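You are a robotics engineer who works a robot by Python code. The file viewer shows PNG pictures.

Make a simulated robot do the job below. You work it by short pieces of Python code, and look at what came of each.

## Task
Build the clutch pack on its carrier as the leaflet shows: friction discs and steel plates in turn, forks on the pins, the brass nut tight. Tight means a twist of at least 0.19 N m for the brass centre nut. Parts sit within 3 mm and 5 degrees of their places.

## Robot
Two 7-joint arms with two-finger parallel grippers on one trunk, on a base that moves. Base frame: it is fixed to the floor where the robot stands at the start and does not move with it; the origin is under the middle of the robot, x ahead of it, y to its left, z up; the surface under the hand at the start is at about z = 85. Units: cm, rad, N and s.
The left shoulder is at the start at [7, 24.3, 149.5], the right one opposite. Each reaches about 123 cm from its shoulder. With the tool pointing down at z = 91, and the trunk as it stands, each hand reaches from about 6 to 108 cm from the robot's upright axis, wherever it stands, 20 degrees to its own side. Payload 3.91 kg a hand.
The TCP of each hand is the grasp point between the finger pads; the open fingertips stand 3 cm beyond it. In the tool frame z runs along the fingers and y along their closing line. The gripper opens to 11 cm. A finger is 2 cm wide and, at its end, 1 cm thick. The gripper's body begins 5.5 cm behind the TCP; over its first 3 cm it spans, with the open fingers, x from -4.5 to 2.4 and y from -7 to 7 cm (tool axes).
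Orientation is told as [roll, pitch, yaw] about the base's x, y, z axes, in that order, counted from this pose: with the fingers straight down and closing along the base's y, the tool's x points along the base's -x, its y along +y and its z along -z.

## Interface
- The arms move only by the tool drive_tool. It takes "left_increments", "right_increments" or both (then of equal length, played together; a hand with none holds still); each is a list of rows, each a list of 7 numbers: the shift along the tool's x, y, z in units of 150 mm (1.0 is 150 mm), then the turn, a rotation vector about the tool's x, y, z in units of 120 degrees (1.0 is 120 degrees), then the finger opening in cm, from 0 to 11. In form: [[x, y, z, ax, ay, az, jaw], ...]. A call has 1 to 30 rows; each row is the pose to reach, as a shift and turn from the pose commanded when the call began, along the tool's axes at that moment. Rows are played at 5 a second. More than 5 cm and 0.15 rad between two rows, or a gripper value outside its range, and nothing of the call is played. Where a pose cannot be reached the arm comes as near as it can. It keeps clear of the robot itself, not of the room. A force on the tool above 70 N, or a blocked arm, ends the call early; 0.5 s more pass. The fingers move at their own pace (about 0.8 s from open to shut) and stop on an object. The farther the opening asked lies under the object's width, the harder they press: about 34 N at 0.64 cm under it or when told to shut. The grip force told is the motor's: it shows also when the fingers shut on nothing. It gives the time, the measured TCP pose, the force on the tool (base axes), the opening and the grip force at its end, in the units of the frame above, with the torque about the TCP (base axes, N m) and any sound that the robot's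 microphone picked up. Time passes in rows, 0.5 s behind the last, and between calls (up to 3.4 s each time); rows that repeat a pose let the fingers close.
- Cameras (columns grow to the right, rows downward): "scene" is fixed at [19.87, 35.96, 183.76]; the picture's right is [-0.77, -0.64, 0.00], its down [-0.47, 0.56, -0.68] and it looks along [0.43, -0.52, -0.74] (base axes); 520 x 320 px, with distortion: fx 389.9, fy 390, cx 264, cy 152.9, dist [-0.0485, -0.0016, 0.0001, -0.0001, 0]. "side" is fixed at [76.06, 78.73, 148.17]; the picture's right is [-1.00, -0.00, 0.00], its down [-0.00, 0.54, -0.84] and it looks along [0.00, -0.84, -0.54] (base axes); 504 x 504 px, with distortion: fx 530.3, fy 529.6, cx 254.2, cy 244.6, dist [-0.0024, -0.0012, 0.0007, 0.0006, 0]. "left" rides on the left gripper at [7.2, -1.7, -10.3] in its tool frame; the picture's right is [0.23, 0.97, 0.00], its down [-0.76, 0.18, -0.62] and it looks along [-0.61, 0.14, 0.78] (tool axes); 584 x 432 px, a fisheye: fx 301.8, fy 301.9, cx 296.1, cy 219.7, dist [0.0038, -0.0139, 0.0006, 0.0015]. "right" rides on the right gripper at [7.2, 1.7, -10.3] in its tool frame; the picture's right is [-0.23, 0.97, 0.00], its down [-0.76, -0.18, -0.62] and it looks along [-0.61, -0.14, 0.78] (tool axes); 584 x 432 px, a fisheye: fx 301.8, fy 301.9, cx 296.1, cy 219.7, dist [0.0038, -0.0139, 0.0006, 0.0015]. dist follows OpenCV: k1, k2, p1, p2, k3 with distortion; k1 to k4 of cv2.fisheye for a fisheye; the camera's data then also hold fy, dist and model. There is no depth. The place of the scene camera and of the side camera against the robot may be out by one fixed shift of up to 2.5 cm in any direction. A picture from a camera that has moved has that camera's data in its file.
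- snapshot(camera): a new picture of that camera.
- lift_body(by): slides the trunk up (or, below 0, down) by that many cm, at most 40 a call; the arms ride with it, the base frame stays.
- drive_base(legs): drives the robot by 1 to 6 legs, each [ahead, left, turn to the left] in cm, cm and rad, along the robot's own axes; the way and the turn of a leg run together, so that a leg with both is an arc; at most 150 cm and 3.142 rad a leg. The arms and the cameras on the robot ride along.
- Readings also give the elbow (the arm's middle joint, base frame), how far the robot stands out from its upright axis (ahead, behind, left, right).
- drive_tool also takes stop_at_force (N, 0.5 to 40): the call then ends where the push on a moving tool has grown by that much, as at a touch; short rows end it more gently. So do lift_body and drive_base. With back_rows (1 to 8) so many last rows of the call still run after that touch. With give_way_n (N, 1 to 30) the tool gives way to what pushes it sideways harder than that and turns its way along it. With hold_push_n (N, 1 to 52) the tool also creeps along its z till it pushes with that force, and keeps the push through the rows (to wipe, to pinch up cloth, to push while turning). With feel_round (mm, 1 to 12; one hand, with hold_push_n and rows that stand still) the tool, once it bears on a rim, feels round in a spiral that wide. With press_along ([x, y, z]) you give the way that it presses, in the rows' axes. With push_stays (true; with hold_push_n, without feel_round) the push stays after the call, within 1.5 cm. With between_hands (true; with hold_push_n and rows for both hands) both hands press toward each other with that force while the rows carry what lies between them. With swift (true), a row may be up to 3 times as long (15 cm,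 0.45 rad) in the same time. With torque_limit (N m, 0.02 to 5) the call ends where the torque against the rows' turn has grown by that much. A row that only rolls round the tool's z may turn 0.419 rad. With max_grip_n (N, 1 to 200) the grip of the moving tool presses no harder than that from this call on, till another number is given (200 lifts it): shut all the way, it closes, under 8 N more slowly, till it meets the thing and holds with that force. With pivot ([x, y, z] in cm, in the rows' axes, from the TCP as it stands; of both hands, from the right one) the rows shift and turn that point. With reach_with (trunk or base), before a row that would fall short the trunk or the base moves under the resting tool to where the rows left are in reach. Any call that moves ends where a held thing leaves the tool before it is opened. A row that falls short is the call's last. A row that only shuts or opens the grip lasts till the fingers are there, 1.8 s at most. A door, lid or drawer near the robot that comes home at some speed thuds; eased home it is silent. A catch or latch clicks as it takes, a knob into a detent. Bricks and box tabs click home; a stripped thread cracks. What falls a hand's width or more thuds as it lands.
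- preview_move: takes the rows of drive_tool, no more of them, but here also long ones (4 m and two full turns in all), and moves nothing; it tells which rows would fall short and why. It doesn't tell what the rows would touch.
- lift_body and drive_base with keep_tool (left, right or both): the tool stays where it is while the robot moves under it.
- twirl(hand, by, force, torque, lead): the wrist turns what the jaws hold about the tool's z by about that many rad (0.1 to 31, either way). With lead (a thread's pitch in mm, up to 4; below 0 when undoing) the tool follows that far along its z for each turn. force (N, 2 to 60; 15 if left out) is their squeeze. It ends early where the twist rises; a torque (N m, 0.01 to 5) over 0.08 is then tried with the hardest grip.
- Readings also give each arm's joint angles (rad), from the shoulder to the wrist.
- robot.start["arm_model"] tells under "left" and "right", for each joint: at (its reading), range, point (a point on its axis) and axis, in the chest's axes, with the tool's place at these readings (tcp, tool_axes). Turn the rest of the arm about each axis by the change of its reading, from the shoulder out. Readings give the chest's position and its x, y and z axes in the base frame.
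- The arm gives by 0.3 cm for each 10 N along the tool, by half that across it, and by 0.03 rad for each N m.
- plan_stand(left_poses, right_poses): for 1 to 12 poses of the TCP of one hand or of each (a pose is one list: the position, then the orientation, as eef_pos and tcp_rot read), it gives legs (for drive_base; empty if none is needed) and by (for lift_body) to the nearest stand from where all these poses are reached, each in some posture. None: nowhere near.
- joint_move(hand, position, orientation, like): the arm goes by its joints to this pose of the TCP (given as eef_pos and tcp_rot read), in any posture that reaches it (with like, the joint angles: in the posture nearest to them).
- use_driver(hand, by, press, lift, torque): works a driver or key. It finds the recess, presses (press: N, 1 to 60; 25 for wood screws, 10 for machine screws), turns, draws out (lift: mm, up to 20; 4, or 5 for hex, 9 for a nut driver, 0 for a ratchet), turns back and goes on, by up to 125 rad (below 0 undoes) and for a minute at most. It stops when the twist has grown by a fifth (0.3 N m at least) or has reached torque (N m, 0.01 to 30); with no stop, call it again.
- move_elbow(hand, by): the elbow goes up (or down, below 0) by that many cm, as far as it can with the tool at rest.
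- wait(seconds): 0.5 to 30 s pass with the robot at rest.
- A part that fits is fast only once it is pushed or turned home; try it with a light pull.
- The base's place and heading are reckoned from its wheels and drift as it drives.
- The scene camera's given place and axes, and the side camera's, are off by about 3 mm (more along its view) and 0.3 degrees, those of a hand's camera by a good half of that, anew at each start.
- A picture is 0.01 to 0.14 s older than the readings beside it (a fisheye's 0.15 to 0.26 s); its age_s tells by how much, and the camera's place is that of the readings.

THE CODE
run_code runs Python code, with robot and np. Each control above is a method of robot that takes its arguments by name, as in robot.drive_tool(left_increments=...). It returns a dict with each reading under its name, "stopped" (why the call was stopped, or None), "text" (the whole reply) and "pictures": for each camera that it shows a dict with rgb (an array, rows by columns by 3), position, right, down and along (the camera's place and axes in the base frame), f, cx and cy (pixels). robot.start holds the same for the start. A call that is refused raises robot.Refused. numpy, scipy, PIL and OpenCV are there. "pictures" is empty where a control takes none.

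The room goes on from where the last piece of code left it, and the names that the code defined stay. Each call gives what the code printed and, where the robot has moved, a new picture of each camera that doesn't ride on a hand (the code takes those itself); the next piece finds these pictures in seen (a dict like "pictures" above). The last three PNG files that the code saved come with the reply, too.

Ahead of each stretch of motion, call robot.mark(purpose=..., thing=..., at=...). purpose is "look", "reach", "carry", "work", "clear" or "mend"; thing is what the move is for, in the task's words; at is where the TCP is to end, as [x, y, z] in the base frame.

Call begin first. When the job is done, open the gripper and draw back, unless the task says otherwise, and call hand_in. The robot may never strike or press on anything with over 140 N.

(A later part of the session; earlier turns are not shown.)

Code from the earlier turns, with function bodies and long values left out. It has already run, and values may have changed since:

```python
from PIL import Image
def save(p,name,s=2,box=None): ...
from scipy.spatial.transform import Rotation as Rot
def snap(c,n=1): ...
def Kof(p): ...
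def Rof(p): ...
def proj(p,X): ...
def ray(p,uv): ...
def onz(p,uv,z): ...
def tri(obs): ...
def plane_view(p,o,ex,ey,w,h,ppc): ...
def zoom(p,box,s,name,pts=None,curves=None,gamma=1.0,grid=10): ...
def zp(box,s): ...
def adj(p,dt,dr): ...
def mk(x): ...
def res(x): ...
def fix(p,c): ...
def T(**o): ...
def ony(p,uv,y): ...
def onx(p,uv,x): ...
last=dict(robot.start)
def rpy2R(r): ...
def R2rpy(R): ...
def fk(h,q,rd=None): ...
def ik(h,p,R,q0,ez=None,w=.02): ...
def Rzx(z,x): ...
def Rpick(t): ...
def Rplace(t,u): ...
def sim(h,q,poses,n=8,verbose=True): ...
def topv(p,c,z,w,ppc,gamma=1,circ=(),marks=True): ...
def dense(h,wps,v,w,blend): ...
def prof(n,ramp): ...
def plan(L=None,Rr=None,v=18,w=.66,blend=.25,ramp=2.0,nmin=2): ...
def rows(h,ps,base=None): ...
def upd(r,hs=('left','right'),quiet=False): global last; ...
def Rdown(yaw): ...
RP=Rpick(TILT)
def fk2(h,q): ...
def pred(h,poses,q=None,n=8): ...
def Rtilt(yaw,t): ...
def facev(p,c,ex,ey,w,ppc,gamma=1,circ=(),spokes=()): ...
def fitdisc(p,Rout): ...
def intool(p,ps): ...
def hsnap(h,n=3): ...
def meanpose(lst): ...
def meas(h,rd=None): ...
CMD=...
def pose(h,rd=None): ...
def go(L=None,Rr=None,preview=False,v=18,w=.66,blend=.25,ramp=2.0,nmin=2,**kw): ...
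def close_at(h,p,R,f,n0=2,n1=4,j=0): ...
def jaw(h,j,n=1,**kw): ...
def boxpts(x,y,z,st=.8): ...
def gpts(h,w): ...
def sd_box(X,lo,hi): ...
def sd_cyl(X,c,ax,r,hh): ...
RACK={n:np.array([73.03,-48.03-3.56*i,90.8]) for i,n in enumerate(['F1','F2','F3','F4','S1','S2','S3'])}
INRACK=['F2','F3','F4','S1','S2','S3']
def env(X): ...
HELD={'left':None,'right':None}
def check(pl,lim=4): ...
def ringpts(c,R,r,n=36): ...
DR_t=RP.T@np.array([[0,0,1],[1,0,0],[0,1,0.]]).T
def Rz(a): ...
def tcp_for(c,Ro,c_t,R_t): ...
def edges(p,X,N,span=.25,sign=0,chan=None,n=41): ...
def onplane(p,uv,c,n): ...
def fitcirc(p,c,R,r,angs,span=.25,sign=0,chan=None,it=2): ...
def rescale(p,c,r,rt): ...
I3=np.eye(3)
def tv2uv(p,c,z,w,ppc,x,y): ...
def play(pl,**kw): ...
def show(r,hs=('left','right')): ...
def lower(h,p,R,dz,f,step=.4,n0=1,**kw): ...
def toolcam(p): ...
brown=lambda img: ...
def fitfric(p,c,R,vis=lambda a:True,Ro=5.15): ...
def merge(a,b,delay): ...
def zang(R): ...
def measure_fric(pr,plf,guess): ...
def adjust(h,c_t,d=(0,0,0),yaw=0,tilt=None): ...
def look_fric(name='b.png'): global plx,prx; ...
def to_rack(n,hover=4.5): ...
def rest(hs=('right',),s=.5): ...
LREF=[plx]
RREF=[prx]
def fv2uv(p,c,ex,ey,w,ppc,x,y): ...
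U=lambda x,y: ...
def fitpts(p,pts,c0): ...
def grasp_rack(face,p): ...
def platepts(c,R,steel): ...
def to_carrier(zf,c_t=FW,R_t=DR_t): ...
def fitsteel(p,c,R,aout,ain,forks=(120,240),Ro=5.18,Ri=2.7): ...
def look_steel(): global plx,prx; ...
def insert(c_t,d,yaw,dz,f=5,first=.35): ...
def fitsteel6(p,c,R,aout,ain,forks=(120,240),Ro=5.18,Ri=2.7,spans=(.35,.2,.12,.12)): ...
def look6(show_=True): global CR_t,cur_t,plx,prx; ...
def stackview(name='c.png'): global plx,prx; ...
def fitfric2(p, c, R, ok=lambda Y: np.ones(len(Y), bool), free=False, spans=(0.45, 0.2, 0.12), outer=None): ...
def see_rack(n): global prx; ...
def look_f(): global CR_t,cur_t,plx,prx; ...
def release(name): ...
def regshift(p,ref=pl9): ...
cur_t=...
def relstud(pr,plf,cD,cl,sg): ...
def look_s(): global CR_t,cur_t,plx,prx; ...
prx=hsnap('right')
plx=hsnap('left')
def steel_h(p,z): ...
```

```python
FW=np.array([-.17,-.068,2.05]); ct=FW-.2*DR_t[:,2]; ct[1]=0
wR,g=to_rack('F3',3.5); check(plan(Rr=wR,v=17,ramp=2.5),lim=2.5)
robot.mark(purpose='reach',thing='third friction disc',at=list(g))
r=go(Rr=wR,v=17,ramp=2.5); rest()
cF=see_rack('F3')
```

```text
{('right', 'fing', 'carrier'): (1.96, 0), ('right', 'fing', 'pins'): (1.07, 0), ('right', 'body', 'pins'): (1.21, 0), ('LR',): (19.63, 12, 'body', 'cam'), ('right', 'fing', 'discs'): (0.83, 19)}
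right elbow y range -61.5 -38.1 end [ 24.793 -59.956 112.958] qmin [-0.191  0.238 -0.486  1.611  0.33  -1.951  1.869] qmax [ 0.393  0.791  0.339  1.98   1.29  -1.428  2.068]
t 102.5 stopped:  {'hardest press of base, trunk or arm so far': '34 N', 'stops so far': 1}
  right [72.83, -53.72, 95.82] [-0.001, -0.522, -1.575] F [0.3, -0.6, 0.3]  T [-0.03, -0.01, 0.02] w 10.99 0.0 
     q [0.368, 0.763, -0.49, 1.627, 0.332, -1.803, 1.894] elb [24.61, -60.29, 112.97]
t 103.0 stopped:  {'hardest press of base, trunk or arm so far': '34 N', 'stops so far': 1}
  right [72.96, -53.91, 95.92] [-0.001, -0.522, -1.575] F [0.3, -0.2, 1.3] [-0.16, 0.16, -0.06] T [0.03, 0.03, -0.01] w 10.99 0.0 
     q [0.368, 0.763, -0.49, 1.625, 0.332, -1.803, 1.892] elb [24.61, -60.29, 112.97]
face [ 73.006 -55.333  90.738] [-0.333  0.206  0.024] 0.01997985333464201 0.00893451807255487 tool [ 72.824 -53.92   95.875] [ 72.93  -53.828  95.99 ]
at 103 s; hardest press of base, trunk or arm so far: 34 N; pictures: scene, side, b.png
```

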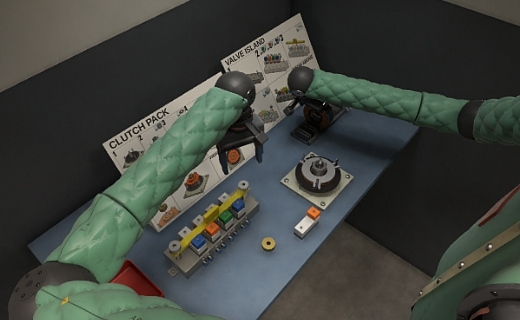

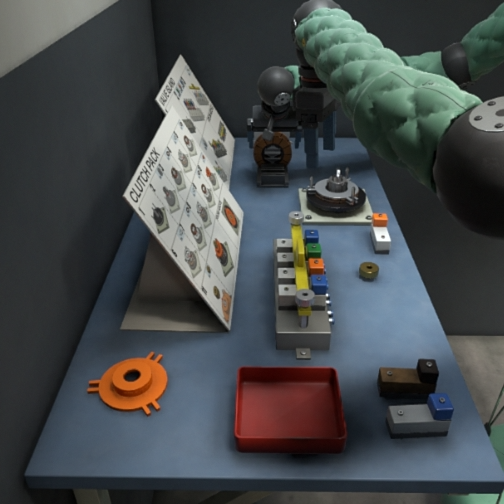

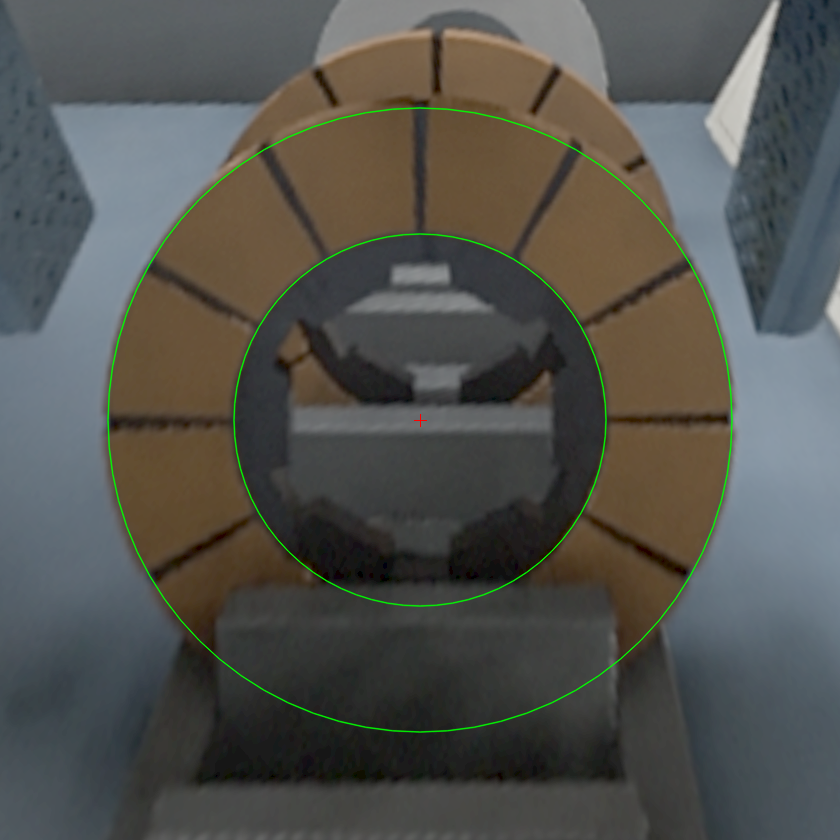

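```python
if grasp_rack([72.98,-55.17,90.95],prx) and 10<last['right_width']<10.5:
    INRACK.remove('F3'); HELD['right']=platepts(FW-.2*DR_t[:,2],DR_t,False)
    prx=hsnap('right'); pt,Rt=prx['tool']
    c,R,b,e=fitfric2(prx,pt+Rt@FW,Rt@DR_t,ok=lambda Y:(Y[:,0]<3.5)&(Y[:,0]>-2.3),free=True); print('in tool',Rt.T@(c-pt),np.degrees(Rot.from_matrix(DR_t.T@Rt.T@R).as_rotvec()),e)
    cur_t=Rt.T@(c-pt); CR_t=DR_t.copy(); assert np.linalg.norm(cur_t-FW)<.5
    wR=to_carrier(93.75,cur_t); check(plan(Rr=wR,v=15,ramp=3),lim=2.5)
    robot.mark(purpose='carry',thing='third friction disc',at=list(wR[-1][0]-[0,0,1.9]))
    r=go(Rr=wR,v=15,ramp=3); rest()
    dh,ds,RD=look_f()
```

```text
delta [ 0.224 -0.078 -3.235]
t 104.9 stopped:  {'hardest press of base, trunk or arm so far': '34 N', 'stops so far': 1}
  right [73.21, -53.92, 92.57] [-0.001, -0.522, -1.574] F [0.1, 1.1, -0.1]  T [0.0, 0.0, 0.02] w 10.99 0.1 
     q [0.361, 0.738, -0.501, 1.573, 0.307, -1.754, 1.892] elb [24.72, -59.3, 112.02]
t 106.0 stopped:  {'hardest press of base, trunk or arm so far': '34 N', 'stops so far': 1}
  right [73.24, -53.96, 92.58] [-0.004, -0.523, -1.573] F [-1.2, -0.4, -0.1] [-0.11, -0.03, 0.39] T [0.02, 0.03, 0.02] w 10.23 29.5 
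     q [0.363, 0.738, -0.499, 1.571, 0.309, -1.754, 1.888] elb [24.75, -59.16, 112.19]
in tool [-0.151 -0.088  2.309] [ 0.034  0.218 -0.179] 0.011008551690582218
{('right', 'fing', 'rack'): (2.17, 0), ('right', 'fing', 'discs'): (2.33, 1), ('right', 'held', 'table'): (0.95, 0), ('right', 'held', 'rack'): (-1.53, 0), ('LR',): (20.68, 19, 'fing', 'held'), ('right', 'held', 'pins'): (0.51, 22), ('right', 'fing', 'pins'): (1.65, 22)}
right elbow y range -61.7 -36.3 end [  1.276 -36.261  97.089] qmin [-0.174  0.2   -0.497  1.581  0.316 -1.935  1.859] qmax [ 0.41   0.794  0.404  1.976  1.285 -1.497  2.037]
t 111.0 stopped:  {'hardest press of base, trunk or arm so far': '34 N', 'stops so far': 1}
  right [57.43, -36.97, 95.13] [-0.005, 1.042, -2.096] F [0.7, 0.1, -0.2]  T [-0.02, -0.01, -0.01] w 10.23 30.3 
     q [-0.188, 0.244, 0.342, 1.908, 1.286, -1.443, 1.906] elb [0.24, -38.36, 97.48]
t 111.5 stopped:  {'hardest press of base, trunk or arm so far': '34 N', 'stops so far': 1}
  right [57.44, -36.98, 95.13] [-0.003, 1.042, -2.093] F [-0.6, 0.0, -1.6] [-0.03, -0.39, -1.43] T [0.01, 0.02, 0.0] w 10.23 30.0 
     q [-0.188, 0.244, 0.342, 1.908, 1.286, -1.443, 1.906] elb [0.24, -38.36, 97.48]
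disc [ 58.227 -35.34   93.959] [0.003 0.001 1.   ] 240.09074520244036 0.015 0.013 in tool [-0.068 -0.071  2.18 ] [ 0.002  0.295 -0.098]
hub [ 58.213 -35.437  92.773] 0.012 hub-disc [-0.014 -0.096 -1.186]
left [ 58.132 -35.967  93.073] [ 0.037 -0.009  0.999] 239.29234186559162 0.013122993250854087
stud r 0.41 res [array([ 0.1, -0.1]), array([-0. , -0.1])] stud [ 58.227 -35.476  95.538] stud-disc [-0.    -0.135  1.58 ]
cmd face [ 58.13  -35.57   93.887]
at 111 s; hardest press of base, trunk or arm so far: 34 N; pictures: scene, side, b.png
```

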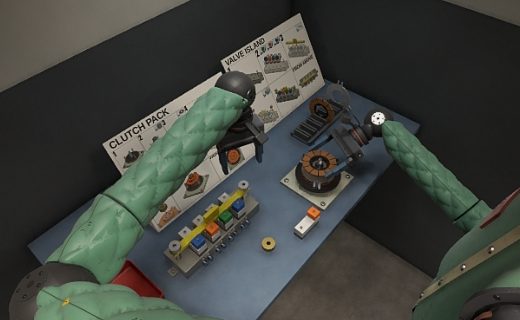

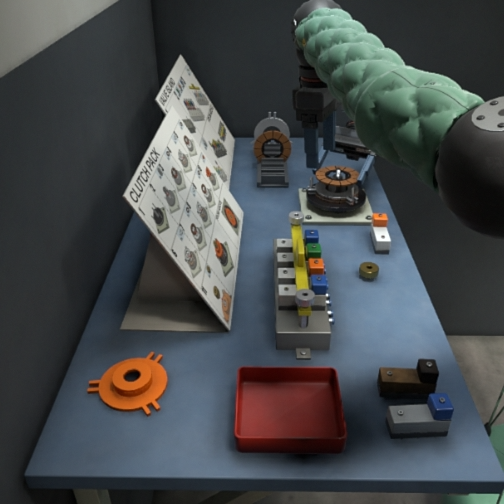

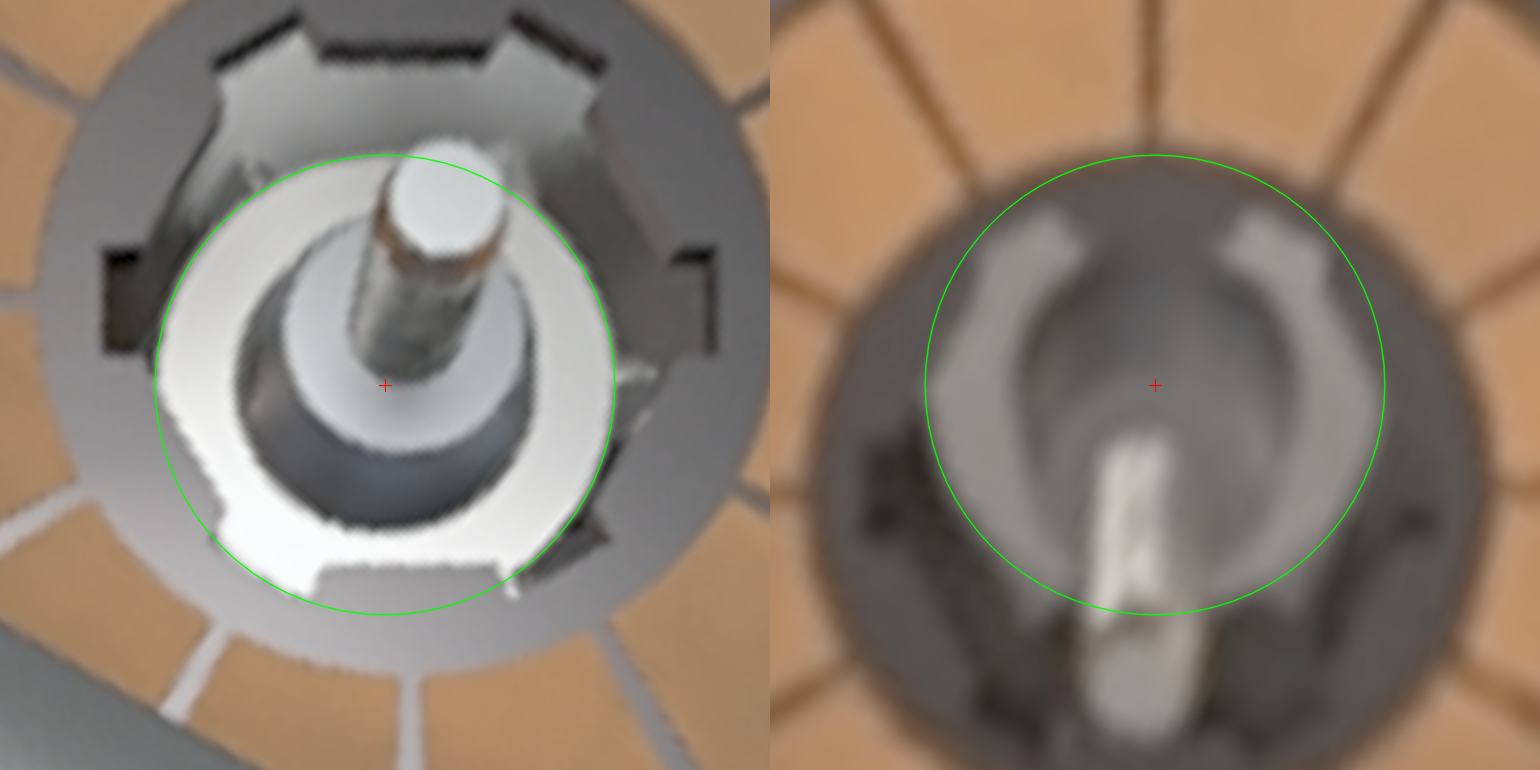

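```python
def hubpolar(p):
    ch,rh,e=fitcirc(p,[58.25,-35.45,92.75],I3,2.08,np.r_[-15:40:3.,100:185:3.],span=.25,sign=-1,it=3); H=rescale(p,ch,rh,2.085)
    return facev(p,H,[1,0,0],[0,1,0],6,90,.6,(2.085,),[(a,2.55,3) for a in range(0,360,60)]+[(a,1.6,2.0) for a in range(0,360,60)])
def hubpolar2(p):
    ch,rh,e=fitcirc(p,[58.25,-35.45,92.75],I3,2.08,np.r_[195:345:3.],span=.3,sign=-1,it=3); H=rescale(p,ch,rh,2.085)
    return facev(p,H,[1,0,0],[0,1,0],6,90,.6,(2.085,),[(a,2.55,3) for a in range(0,360,60)]+[(a,1.6,2.0) for a in range(0,360,60)])
Image.fromarray(np.hstack([hubpolar2(RREF[2]),hubpolar2(RREF[3]),hubpolar(prx)])).save('a.png')
```

```text
at 111 s; hardest press of base, trunk or arm so far: 34 N; pictures: a.png
```

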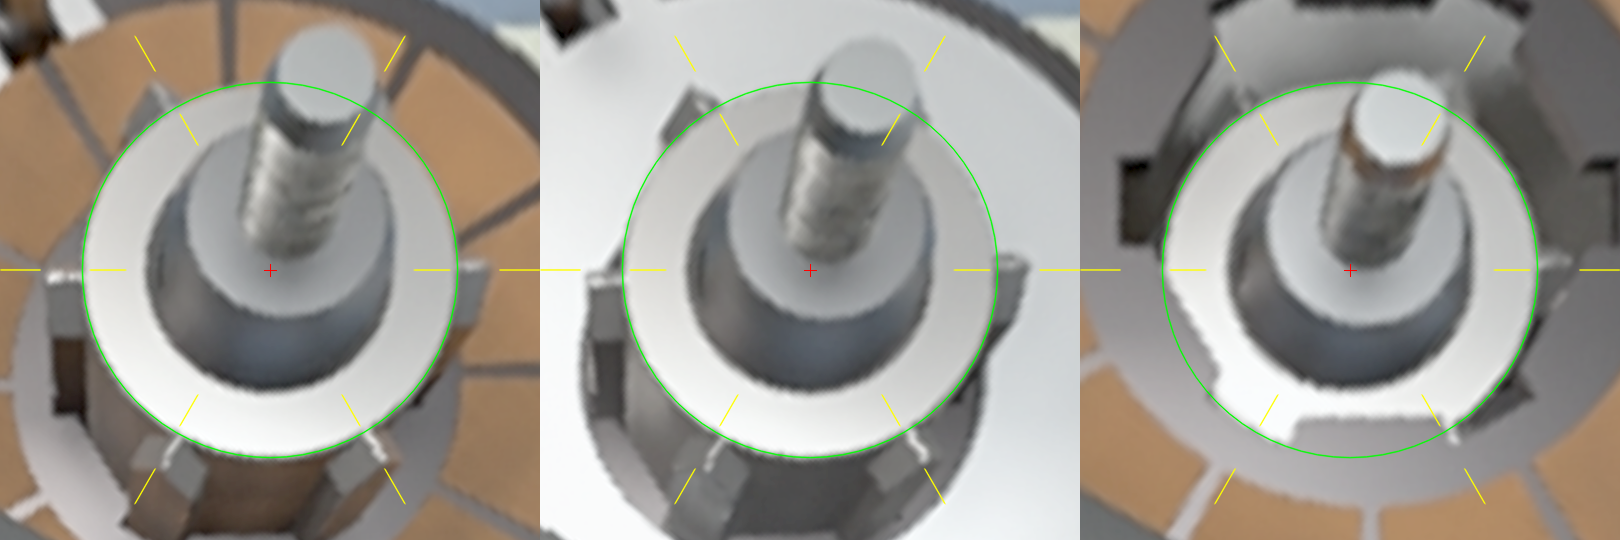

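```python
r=go(Rr=[adjust('right',cur_t,(0,-.11,-.5),1.4)],v=2); rest()
dh,ds,RD=look_f()
```

```text
t 112.5 stopped:  {'hardest press of base, trunk or arm so far': '34 N', 'stops so far': 1}
  right [57.41, -37.31, 94.56] [-0.008, 1.047, -2.077] F [-0.4, 0.0, -1.4]  T [-0.01, 0.01, 0.02] w 10.23 29.8 
     q [-0.183, 0.251, 0.339, 1.885, 1.306, -1.452, 1.881] elb [1.43, -38.97, 97.59]
t 113.0 stopped:  {'hardest press of base, trunk or arm so far': '34 N', 'stops so far': 1}
  right [57.41, -37.3, 94.57] [-0.008, 1.047, -2.077] F [0.8, -0.1, -0.3] [0.33, 0.43, -0.75] T [0.0, 0.04, 0.02] w 10.23 29.8 
     q [-0.183, 0.251, 0.339, 1.885, 1.304, -1.452, 1.881] elb [1.01, -38.77, 97.84]
disc [ 58.287 -35.556  93.356] [ 0.001 -0.004  1.   ] 241.30522639767264 0.016 0.014 in tool [-0.062 -0.071  2.17 ] [ 0.041  0.234 -0.111]
hub [ 58.247 -35.38   92.675] 0.009 hub-disc [-0.04   0.176 -0.681]
left [ 58.181 -36.15   92.534] [ 0.022 -0.012  1.   ] 240.67637471715057 0.01000736079192617
stud r 0.414 res [array([ 0.2, -0.1]), array([-0. , -0.1])] stud [ 58.238 -35.462  95.501] stud-disc [-0.049  0.094  2.145]
cmd face [ 58.127 -35.685  93.396]
at 113 s; hardest press of base, trunk or arm so far: 34 N; pictures: scene, side, b.png
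```

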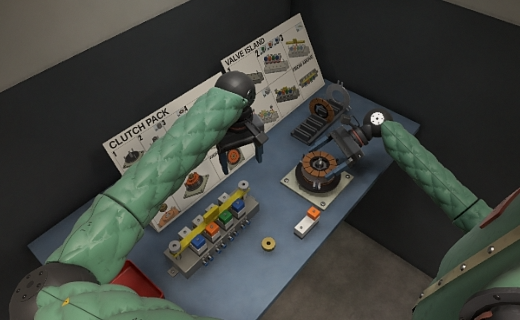

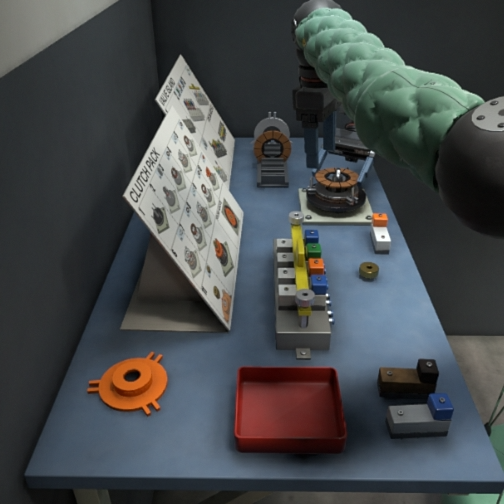

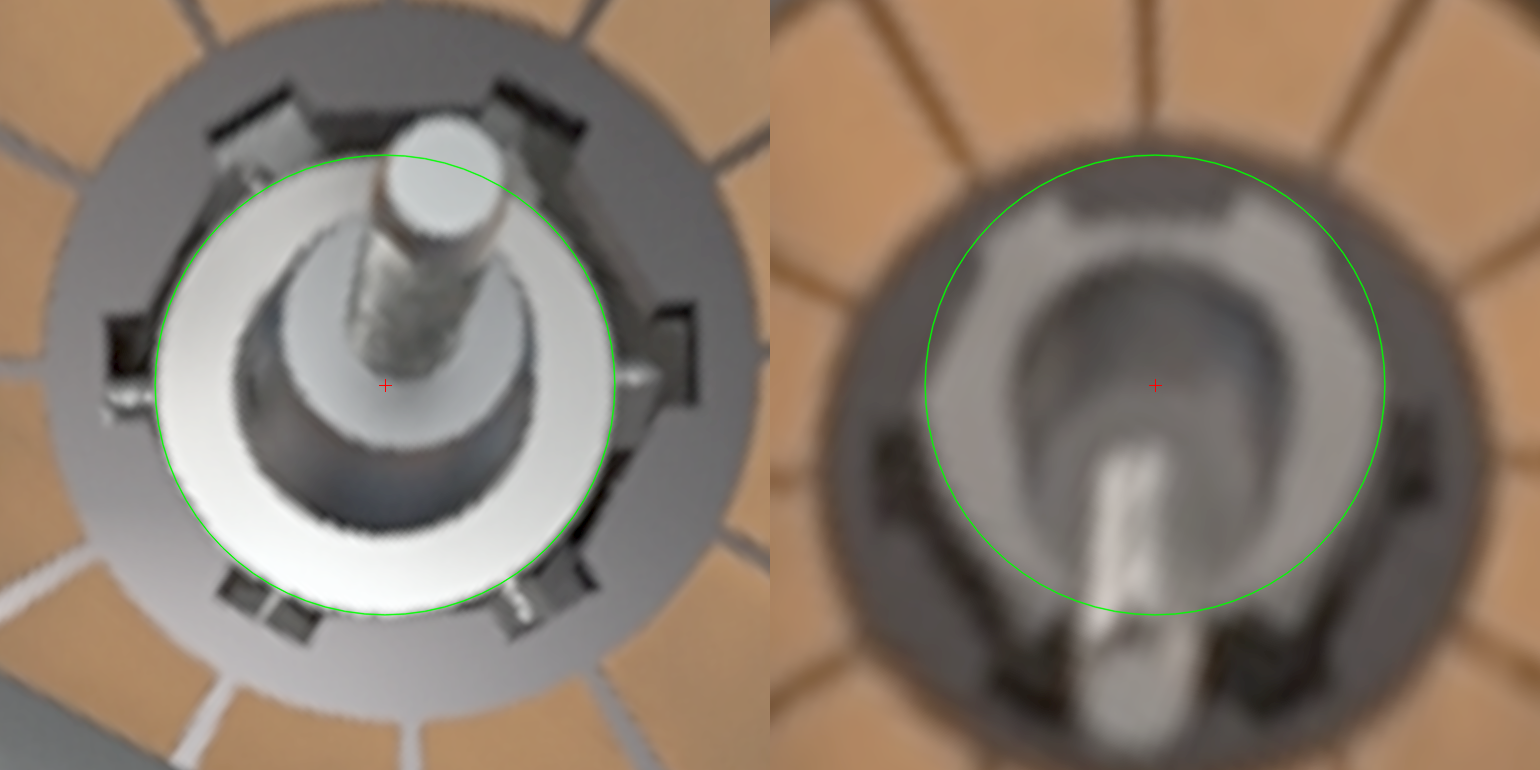

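```python
p1,R1=adjust('right',cur_t,(-.03,.09,-.03))
r=lower('right',p1,R1,1.35,4,step=.27,n0=2)
prx=hsnap('right'); save(prx,'a.png'); pt,Rt=prx['tool']
c,R,b,e=fitfric2(prx,pt+Rt@cur_t,Rt@CR_t,ok=lambda Y:(Y[:,0]<3.5)&~((Y[:,0]<0)&(np.hypot(Y[:,0],Y[:,1])<4.5)&(abs(Y[:,1])<2)),free=True); print(c,'in tool',Rt.T@(c-pt),np.degrees(Rot.from_matrix(DR_t.T@Rt.T@R).as_rotvec()),e)
```

```text
t 114.4 stopped: stopped in row 5 (right hand): the force on the tool changed by as much as was asked; the commanded  {'hardest press of base, trunk or arm so far': '34 N', 'stops so far': 1}
  right [57.41, -37.4, 94.33] [-0.009, 1.049, -2.076] F [0.2, -0.2, -0.4]  T [-0.03, 0.01, 0.01] w 10.23 29.3 
     q [-0.187, 0.25, 0.339, 1.883, 1.306, -1.45, 1.878] elb [0.94, -38.93, 97.89]
[ 58.178 -35.464  93.165] in tool [-0.057 -0.068  2.167] [ 0.119  0.287 -0.154] 0.011498152101596359
at 114 s; hardest press of base, trunk or arm so far: 34 N; pictures: scene, side, a.png
```

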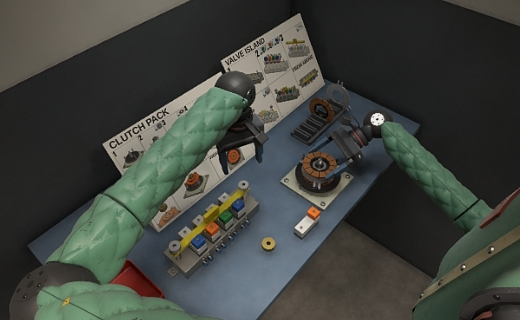

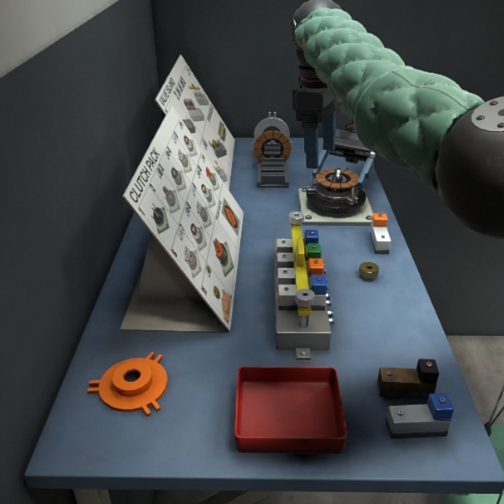

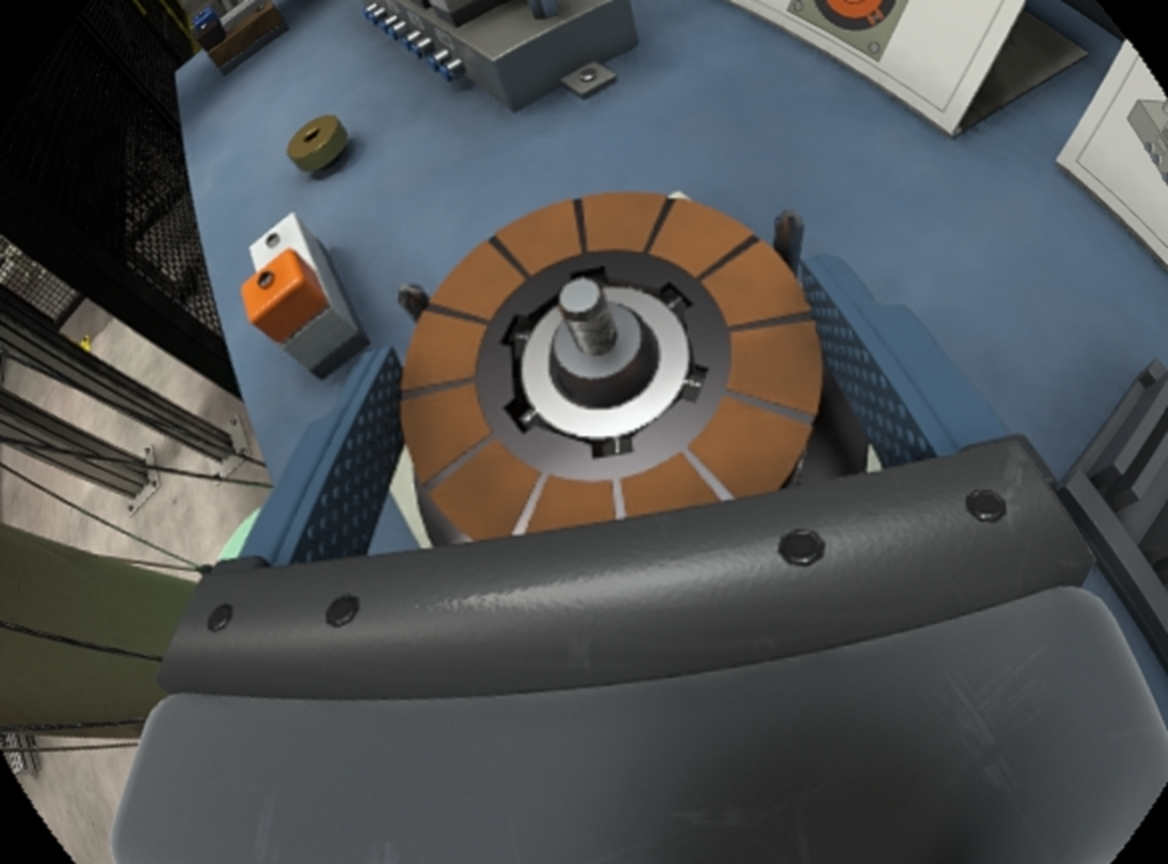

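```python
rest(); dh,ds,RD=look_f()
```

```text
t 114.9 stopped:  {'hardest press of base, trunk or arm so far': '34 N', 'stops so far': 1}
  right [57.36, -37.4, 94.34] [-0.007, 1.046, -2.079] F [2.1, -1.2, -2.0] [2.32, -0.67, -1.45] T [-0.06, -0.05, -0.06] w 10.23 29.8 
     q [-0.188, 0.25, 0.34, 1.885, 1.304, -1.449, 1.878] elb [0.59, -38.82, 97.72]
disc [ 58.185 -35.524  93.246] [-0.001 -0.004  1.   ] 241.11290367908663 0.015 0.012 in tool [-0.06  -0.07   2.168] [ 0.109  0.255 -0.128]
hub [ 58.264 -35.393  92.839] 0.013 hub-disc [ 0.079  0.131 -0.407]
left [ 58.002 -36.467  91.966] [0.033 0.001 0.999] 240.56126459860155 0.026354065347965472
stud r 0.421 res [array([ 0., -0.]), array([-0., -0.])] stud [ 58.299 -35.431  95.599] stud-disc [0.114 0.093 2.353]
cmd face [ 58.098 -35.596  93.194]
at 115 s; hardest press of base, trunk or arm so far: 34 N; pictures: scene, side, b.png
```

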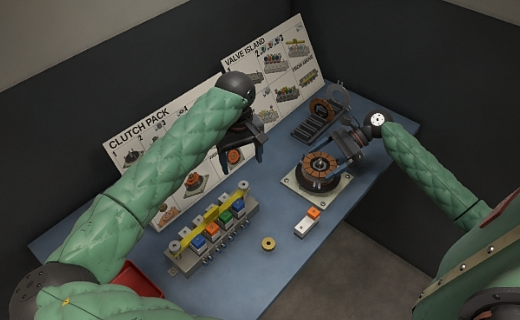

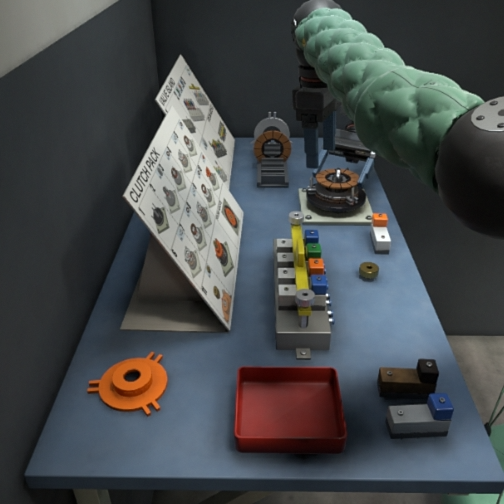

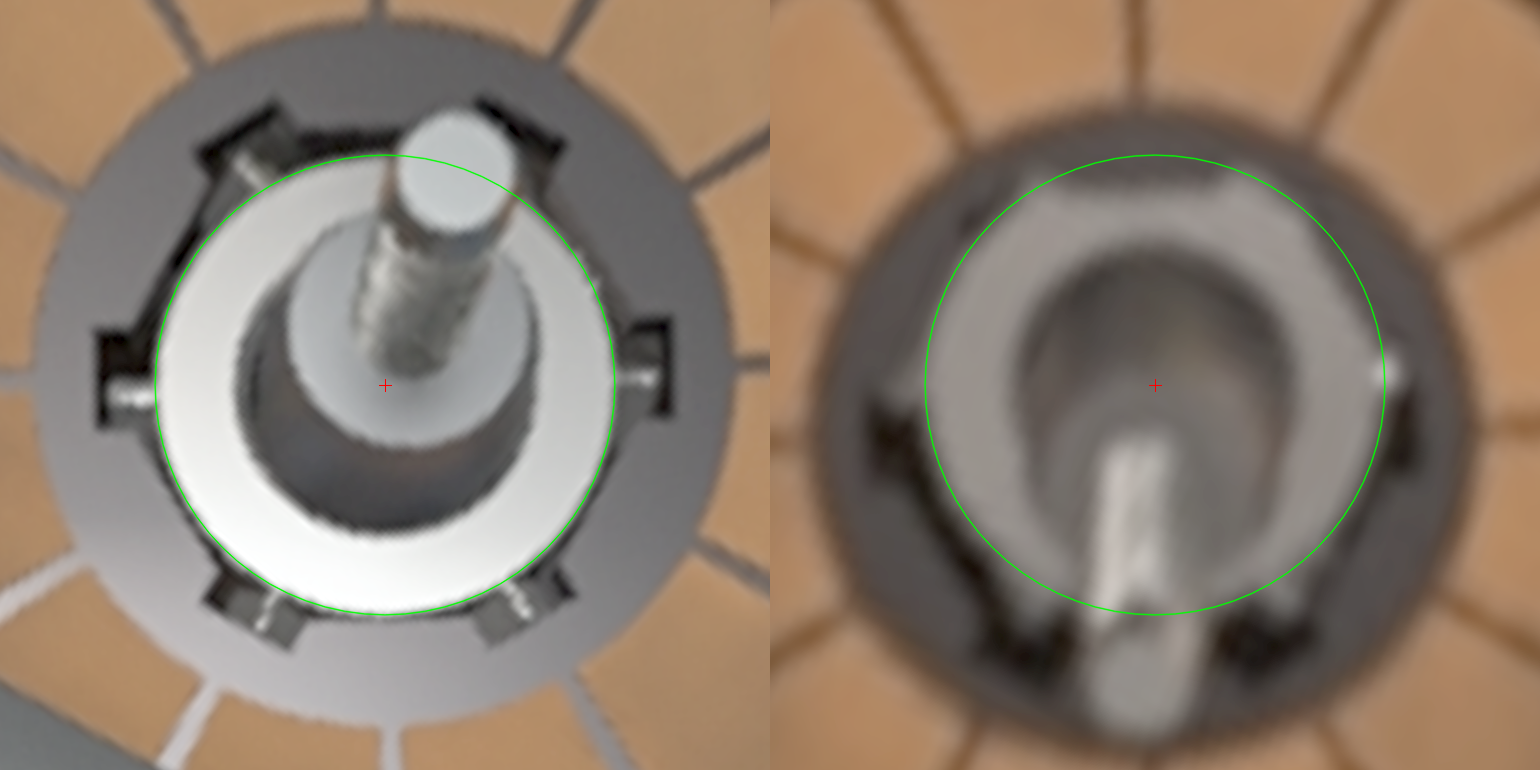

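```python
r=go(Rr=[adjust('right',cur_t,(.08,.11,.05),.2)],v=2); rest()
dh,ds,RD=look_f()
```

```text
t 115.6 stopped:  {'hardest press of base, trunk or arm so far': '34 N', 'stops so far': 1}
  right [57.29, -37.23, 94.35] [-0.006, 1.047, -2.078] F [-0.1, -0.6, -1.4]  T [0.0, 0.03, 0.02] w 10.23 30.0 
     q [-0.187, 0.25, 0.337, 1.885, 1.304, -1.449, 1.88] elb [0.8, -38.79, 97.84]
t 116.1 stopped:  {'hardest press of base, trunk or arm so far': '34 N', 'stops so far': 1}
  right [57.31, -37.24, 94.34] [-0.006, 1.047, -2.078] F [0.1, 1.0, -1.7] [-0.1, 0.15, -1.01] T [-0.04, -0.01, 0.01] w 10.23 29.3 
     q [-0.187, 0.25, 0.337, 1.885, 1.304, -1.449, 1.88] elb [0.8, -38.79, 97.84]
disc [ 58.376 -35.366  93.23 ] [ 0.001 -0.007  1.   ] 241.29684275057872 0.015 0.01 in tool [-0.062 -0.071  2.172] [ 0.093  0.276 -0.125]
hub [ 58.394 -35.404  92.835] 0.008 hub-disc [ 0.017 -0.038 -0.395]
left [ 58.081 -36.011  92.296] [ 0.015 -0.009  1.   ] 240.6586881144816 0.015505777126431058
stud r 0.42 res [array([-0.,  0.]), array([0., 0.])] stud [ 58.423 -35.429  95.587] stud-disc [ 0.046 -0.064  2.357]
cmd face [ 58.178 -35.483  93.24 ]
at 116 s; hardest press of base, trunk or arm so far: 34 N; pictures: scene, side, b.png
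```

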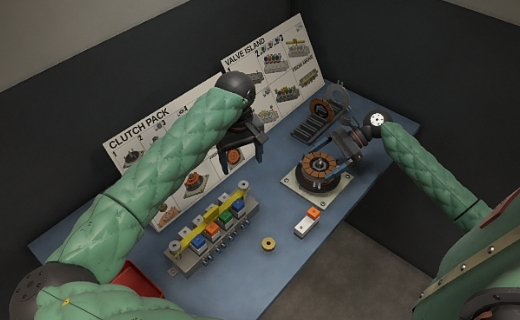

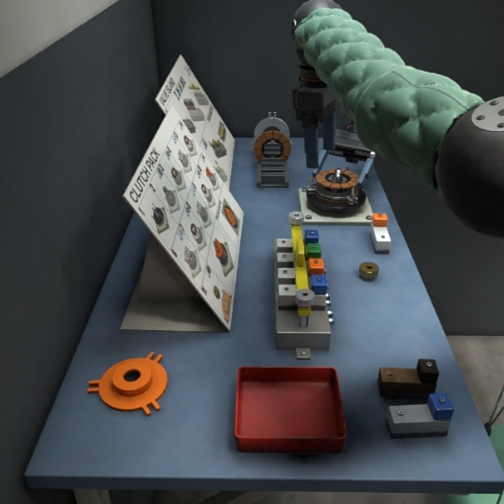

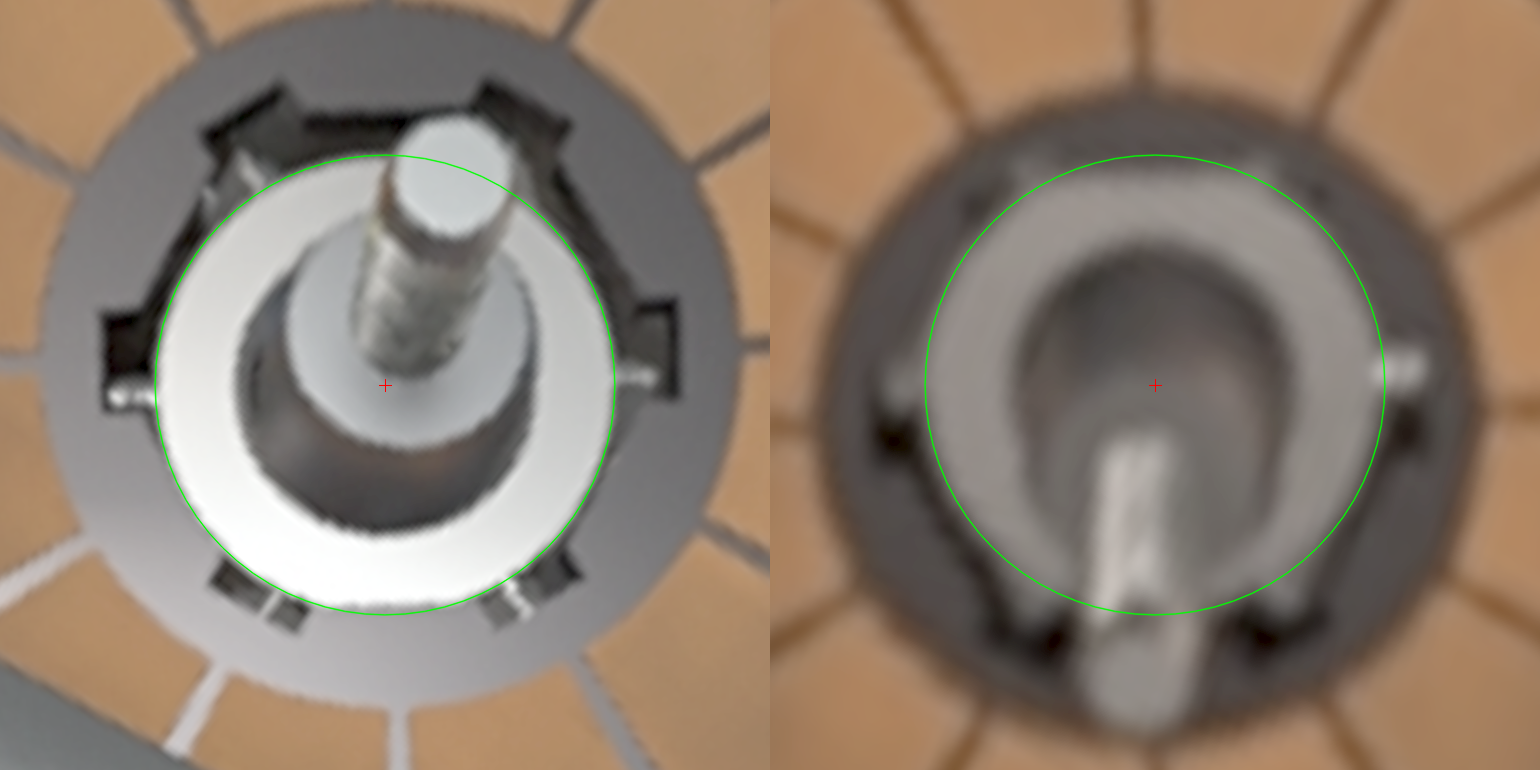

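```python
r=insert(cur_t,(0,-.02),0,1.2,f=6,first=.25)
prx=hsnap('right'); save(prx,'a.png')
```

```text
t 117.3 stopped:  {'hardest press of base, trunk or arm so far': '34 N', 'stops so far': 1}
  right [57.48, -37.13, 93.13] [-0.008, 1.047, -2.079] F [-1.1, -1.0, -0.9]  T [-0.02, -0.01, 0.01] w 10.23 30.1 
     q [-0.187, 0.246, 0.332, 1.862, 1.302, -1.44, 1.857] elb [0.69, -38.61, 97.7]
at 117 s; hardest press of base, trunk or arm so far: 34 N; pictures: scene, side, a.png
```

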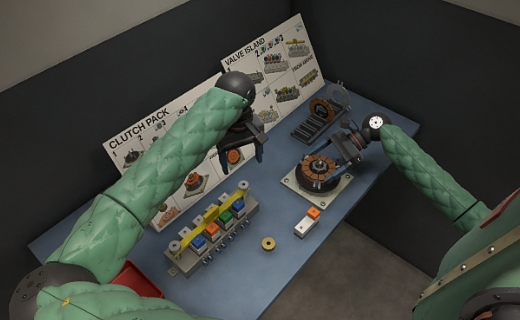

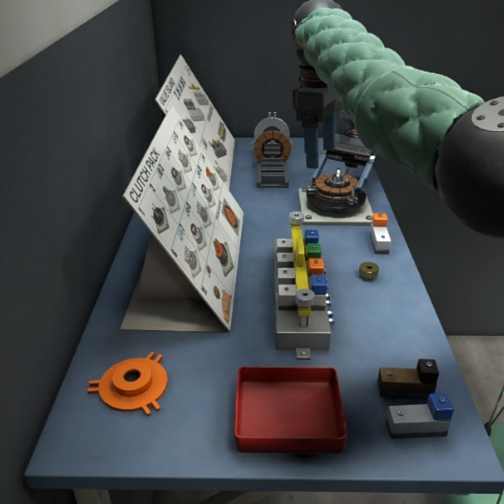

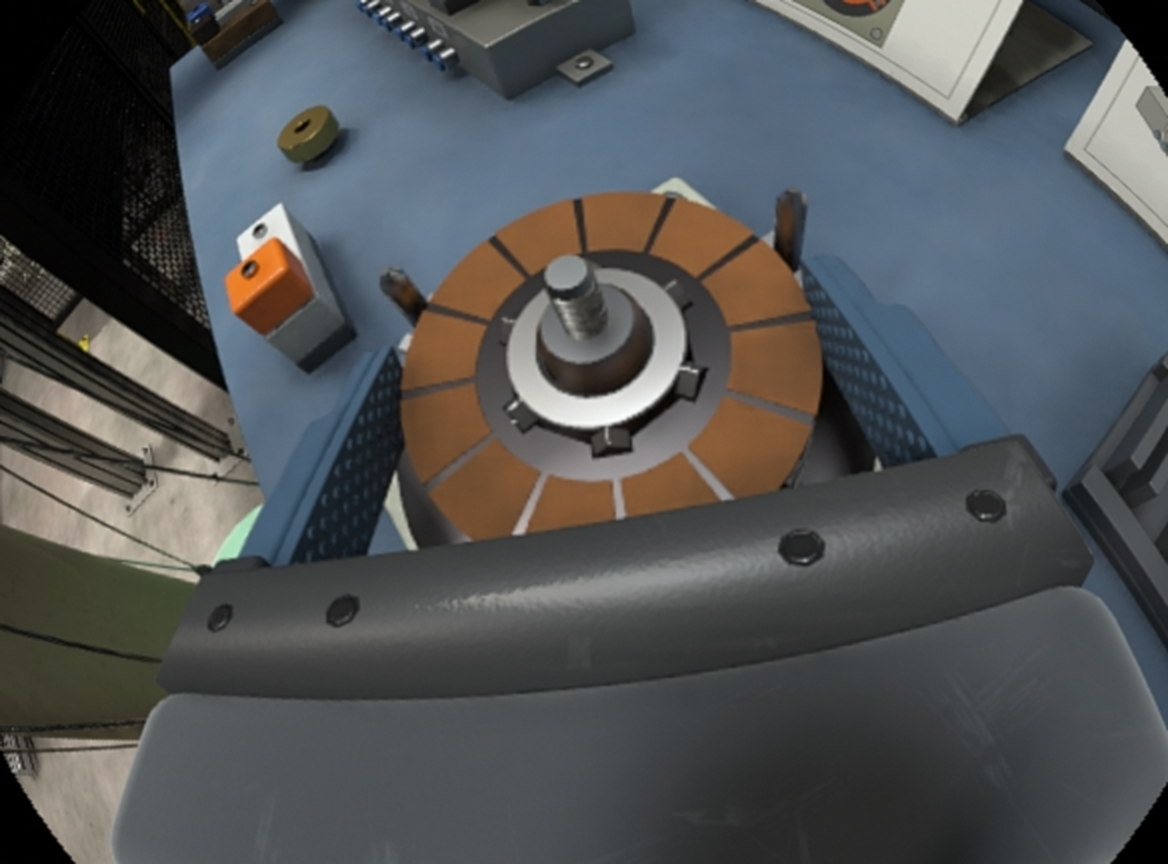

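```python
release('third friction disc')
def fric_h(p,z):
    c,R,b,e=fitfric2(p,[58.1,-35.3,z],Rz(241),ok=lambda Y:Y[:,0]<1,outer=np.r_[100:120:2.]); X=ony(p,proj(p,c),-35.3); print('seated',X,zang(R)%360,e); return X[2],e
z,e=fric_h(plx,91.05)
if abs(z-91.04)<.2 and e<.05:
    wR,g=to_rack('S3',3.5); check(plan(Rr=wR,v=17,ramp=2.5),lim=2.5); check({'right':[(g,RP,11)]},lim=2.5)
    robot.mark(purpose='reach',thing='third steel plate',at=list(g))
    r=go(Rr=wR,v=17,ramp=2.5); rest()
    prx=hsnap('right'); print(prx['tool'][0],CMD['right'][0],RACK['S3'])
    Image.fromarray(np.hstack([facev(prx,RACK['S3']+[0,.2,0],[1,0,0],[0,0,1],15,60,.5,(2.7,5.2))])).save('b.png')
```

```text
t 118.1 stopped:  {'hardest press of base, trunk or arm so far': '34 N', 'stops so far': 1}
  right [57.54, -37.2, 93.18] [-0.01, 1.049, -2.071] F [0.3, -0.5, 0.2] [-0.04, -0.18, -0.38] T [0.03, 0.02, 0.0] w 11.0 0.0 
     q [-0.183, 0.25, 0.33, 1.859, 1.307, -1.445, 1.855] elb [0.95, -38.64, 97.82]
seated [ 58.144 -35.3    91.072] 240.54116422279793 0.011657962542953204
{('right', 'fing', 'carrier'): (2.29, 0), ('right', 'fing', 'pins'): (1.2, 0), ('right', 'body', 'pins'): (1.61, 0), ('LR',): (23.38, 2, 'fing', 'fing'), ('right', 'fing', 'discs'): (0.83, 19)}
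right elbow y range -65.7 -38.8 end [ 22.325 -63.667 116.119] qmin [-0.185  0.252 -0.371  1.47   0.377 -1.801  1.714] qmax [ 0.344  0.901  0.339  1.956  1.31  -1.451  2.   ]
{('right', 'fing', 'rack'): (1.76, 0), ('right', 'fing', 'discs'): (0.35, 0), ('right', 'body', 'discs'): (1.96, 0), ('right', 'cam', 'discs'): (1.21, 0), ('LR',): (37.32, 0, 'body', 'arm')}
right elbow y range -60.2 -60.2 end [ 22.056 -60.167 112.261] qmin [ 0.296  0.749 -0.268  1.419  0.263 -1.617  1.647] qmax [ 0.296  0.749 -0.268  1.419  0.263 -1.617  1.647]
t 122.6 stopped:  {'hardest press of base, trunk or arm so far': '34 N', 'stops so far': 1}
  right [72.85, -68.39, 95.91] [-0.002, -0.524, -1.569] F [-0.6, -0.2, 0.4]  T [-0.02, -0.02, -0.03] w 11.0 0.1 
     q [0.33, 0.852, -0.365, 1.485, 0.372, -1.644, 1.724] elb [22.19, -63.95, 116.13]
t 123.1 stopped:  {'hardest press of base, trunk or arm so far': '34 N', 'stops so far': 1}
  right [72.9, -68.24, 95.85] [-0.002, -0.524, -1.569] F [0.6, 0.5, -0.4] [-0.12, -0.06, -0.08] T [-0.03, -0.03, 0.04] w 11.0 0.0 
     q [0.328, 0.85, -0.365, 1.485, 0.372, -1.644, 1.724] elb [22.01, -63.89, 115.93]
[ 72.702 -68.268  95.815] [ 72.79  -68.228  95.99 ] [ 72.79 -69.6   90.8 ]
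at 123 s; hardest press of base, trunk or arm so far: 34 N; pictures: scene, side, a.png, c.png, b.png
```

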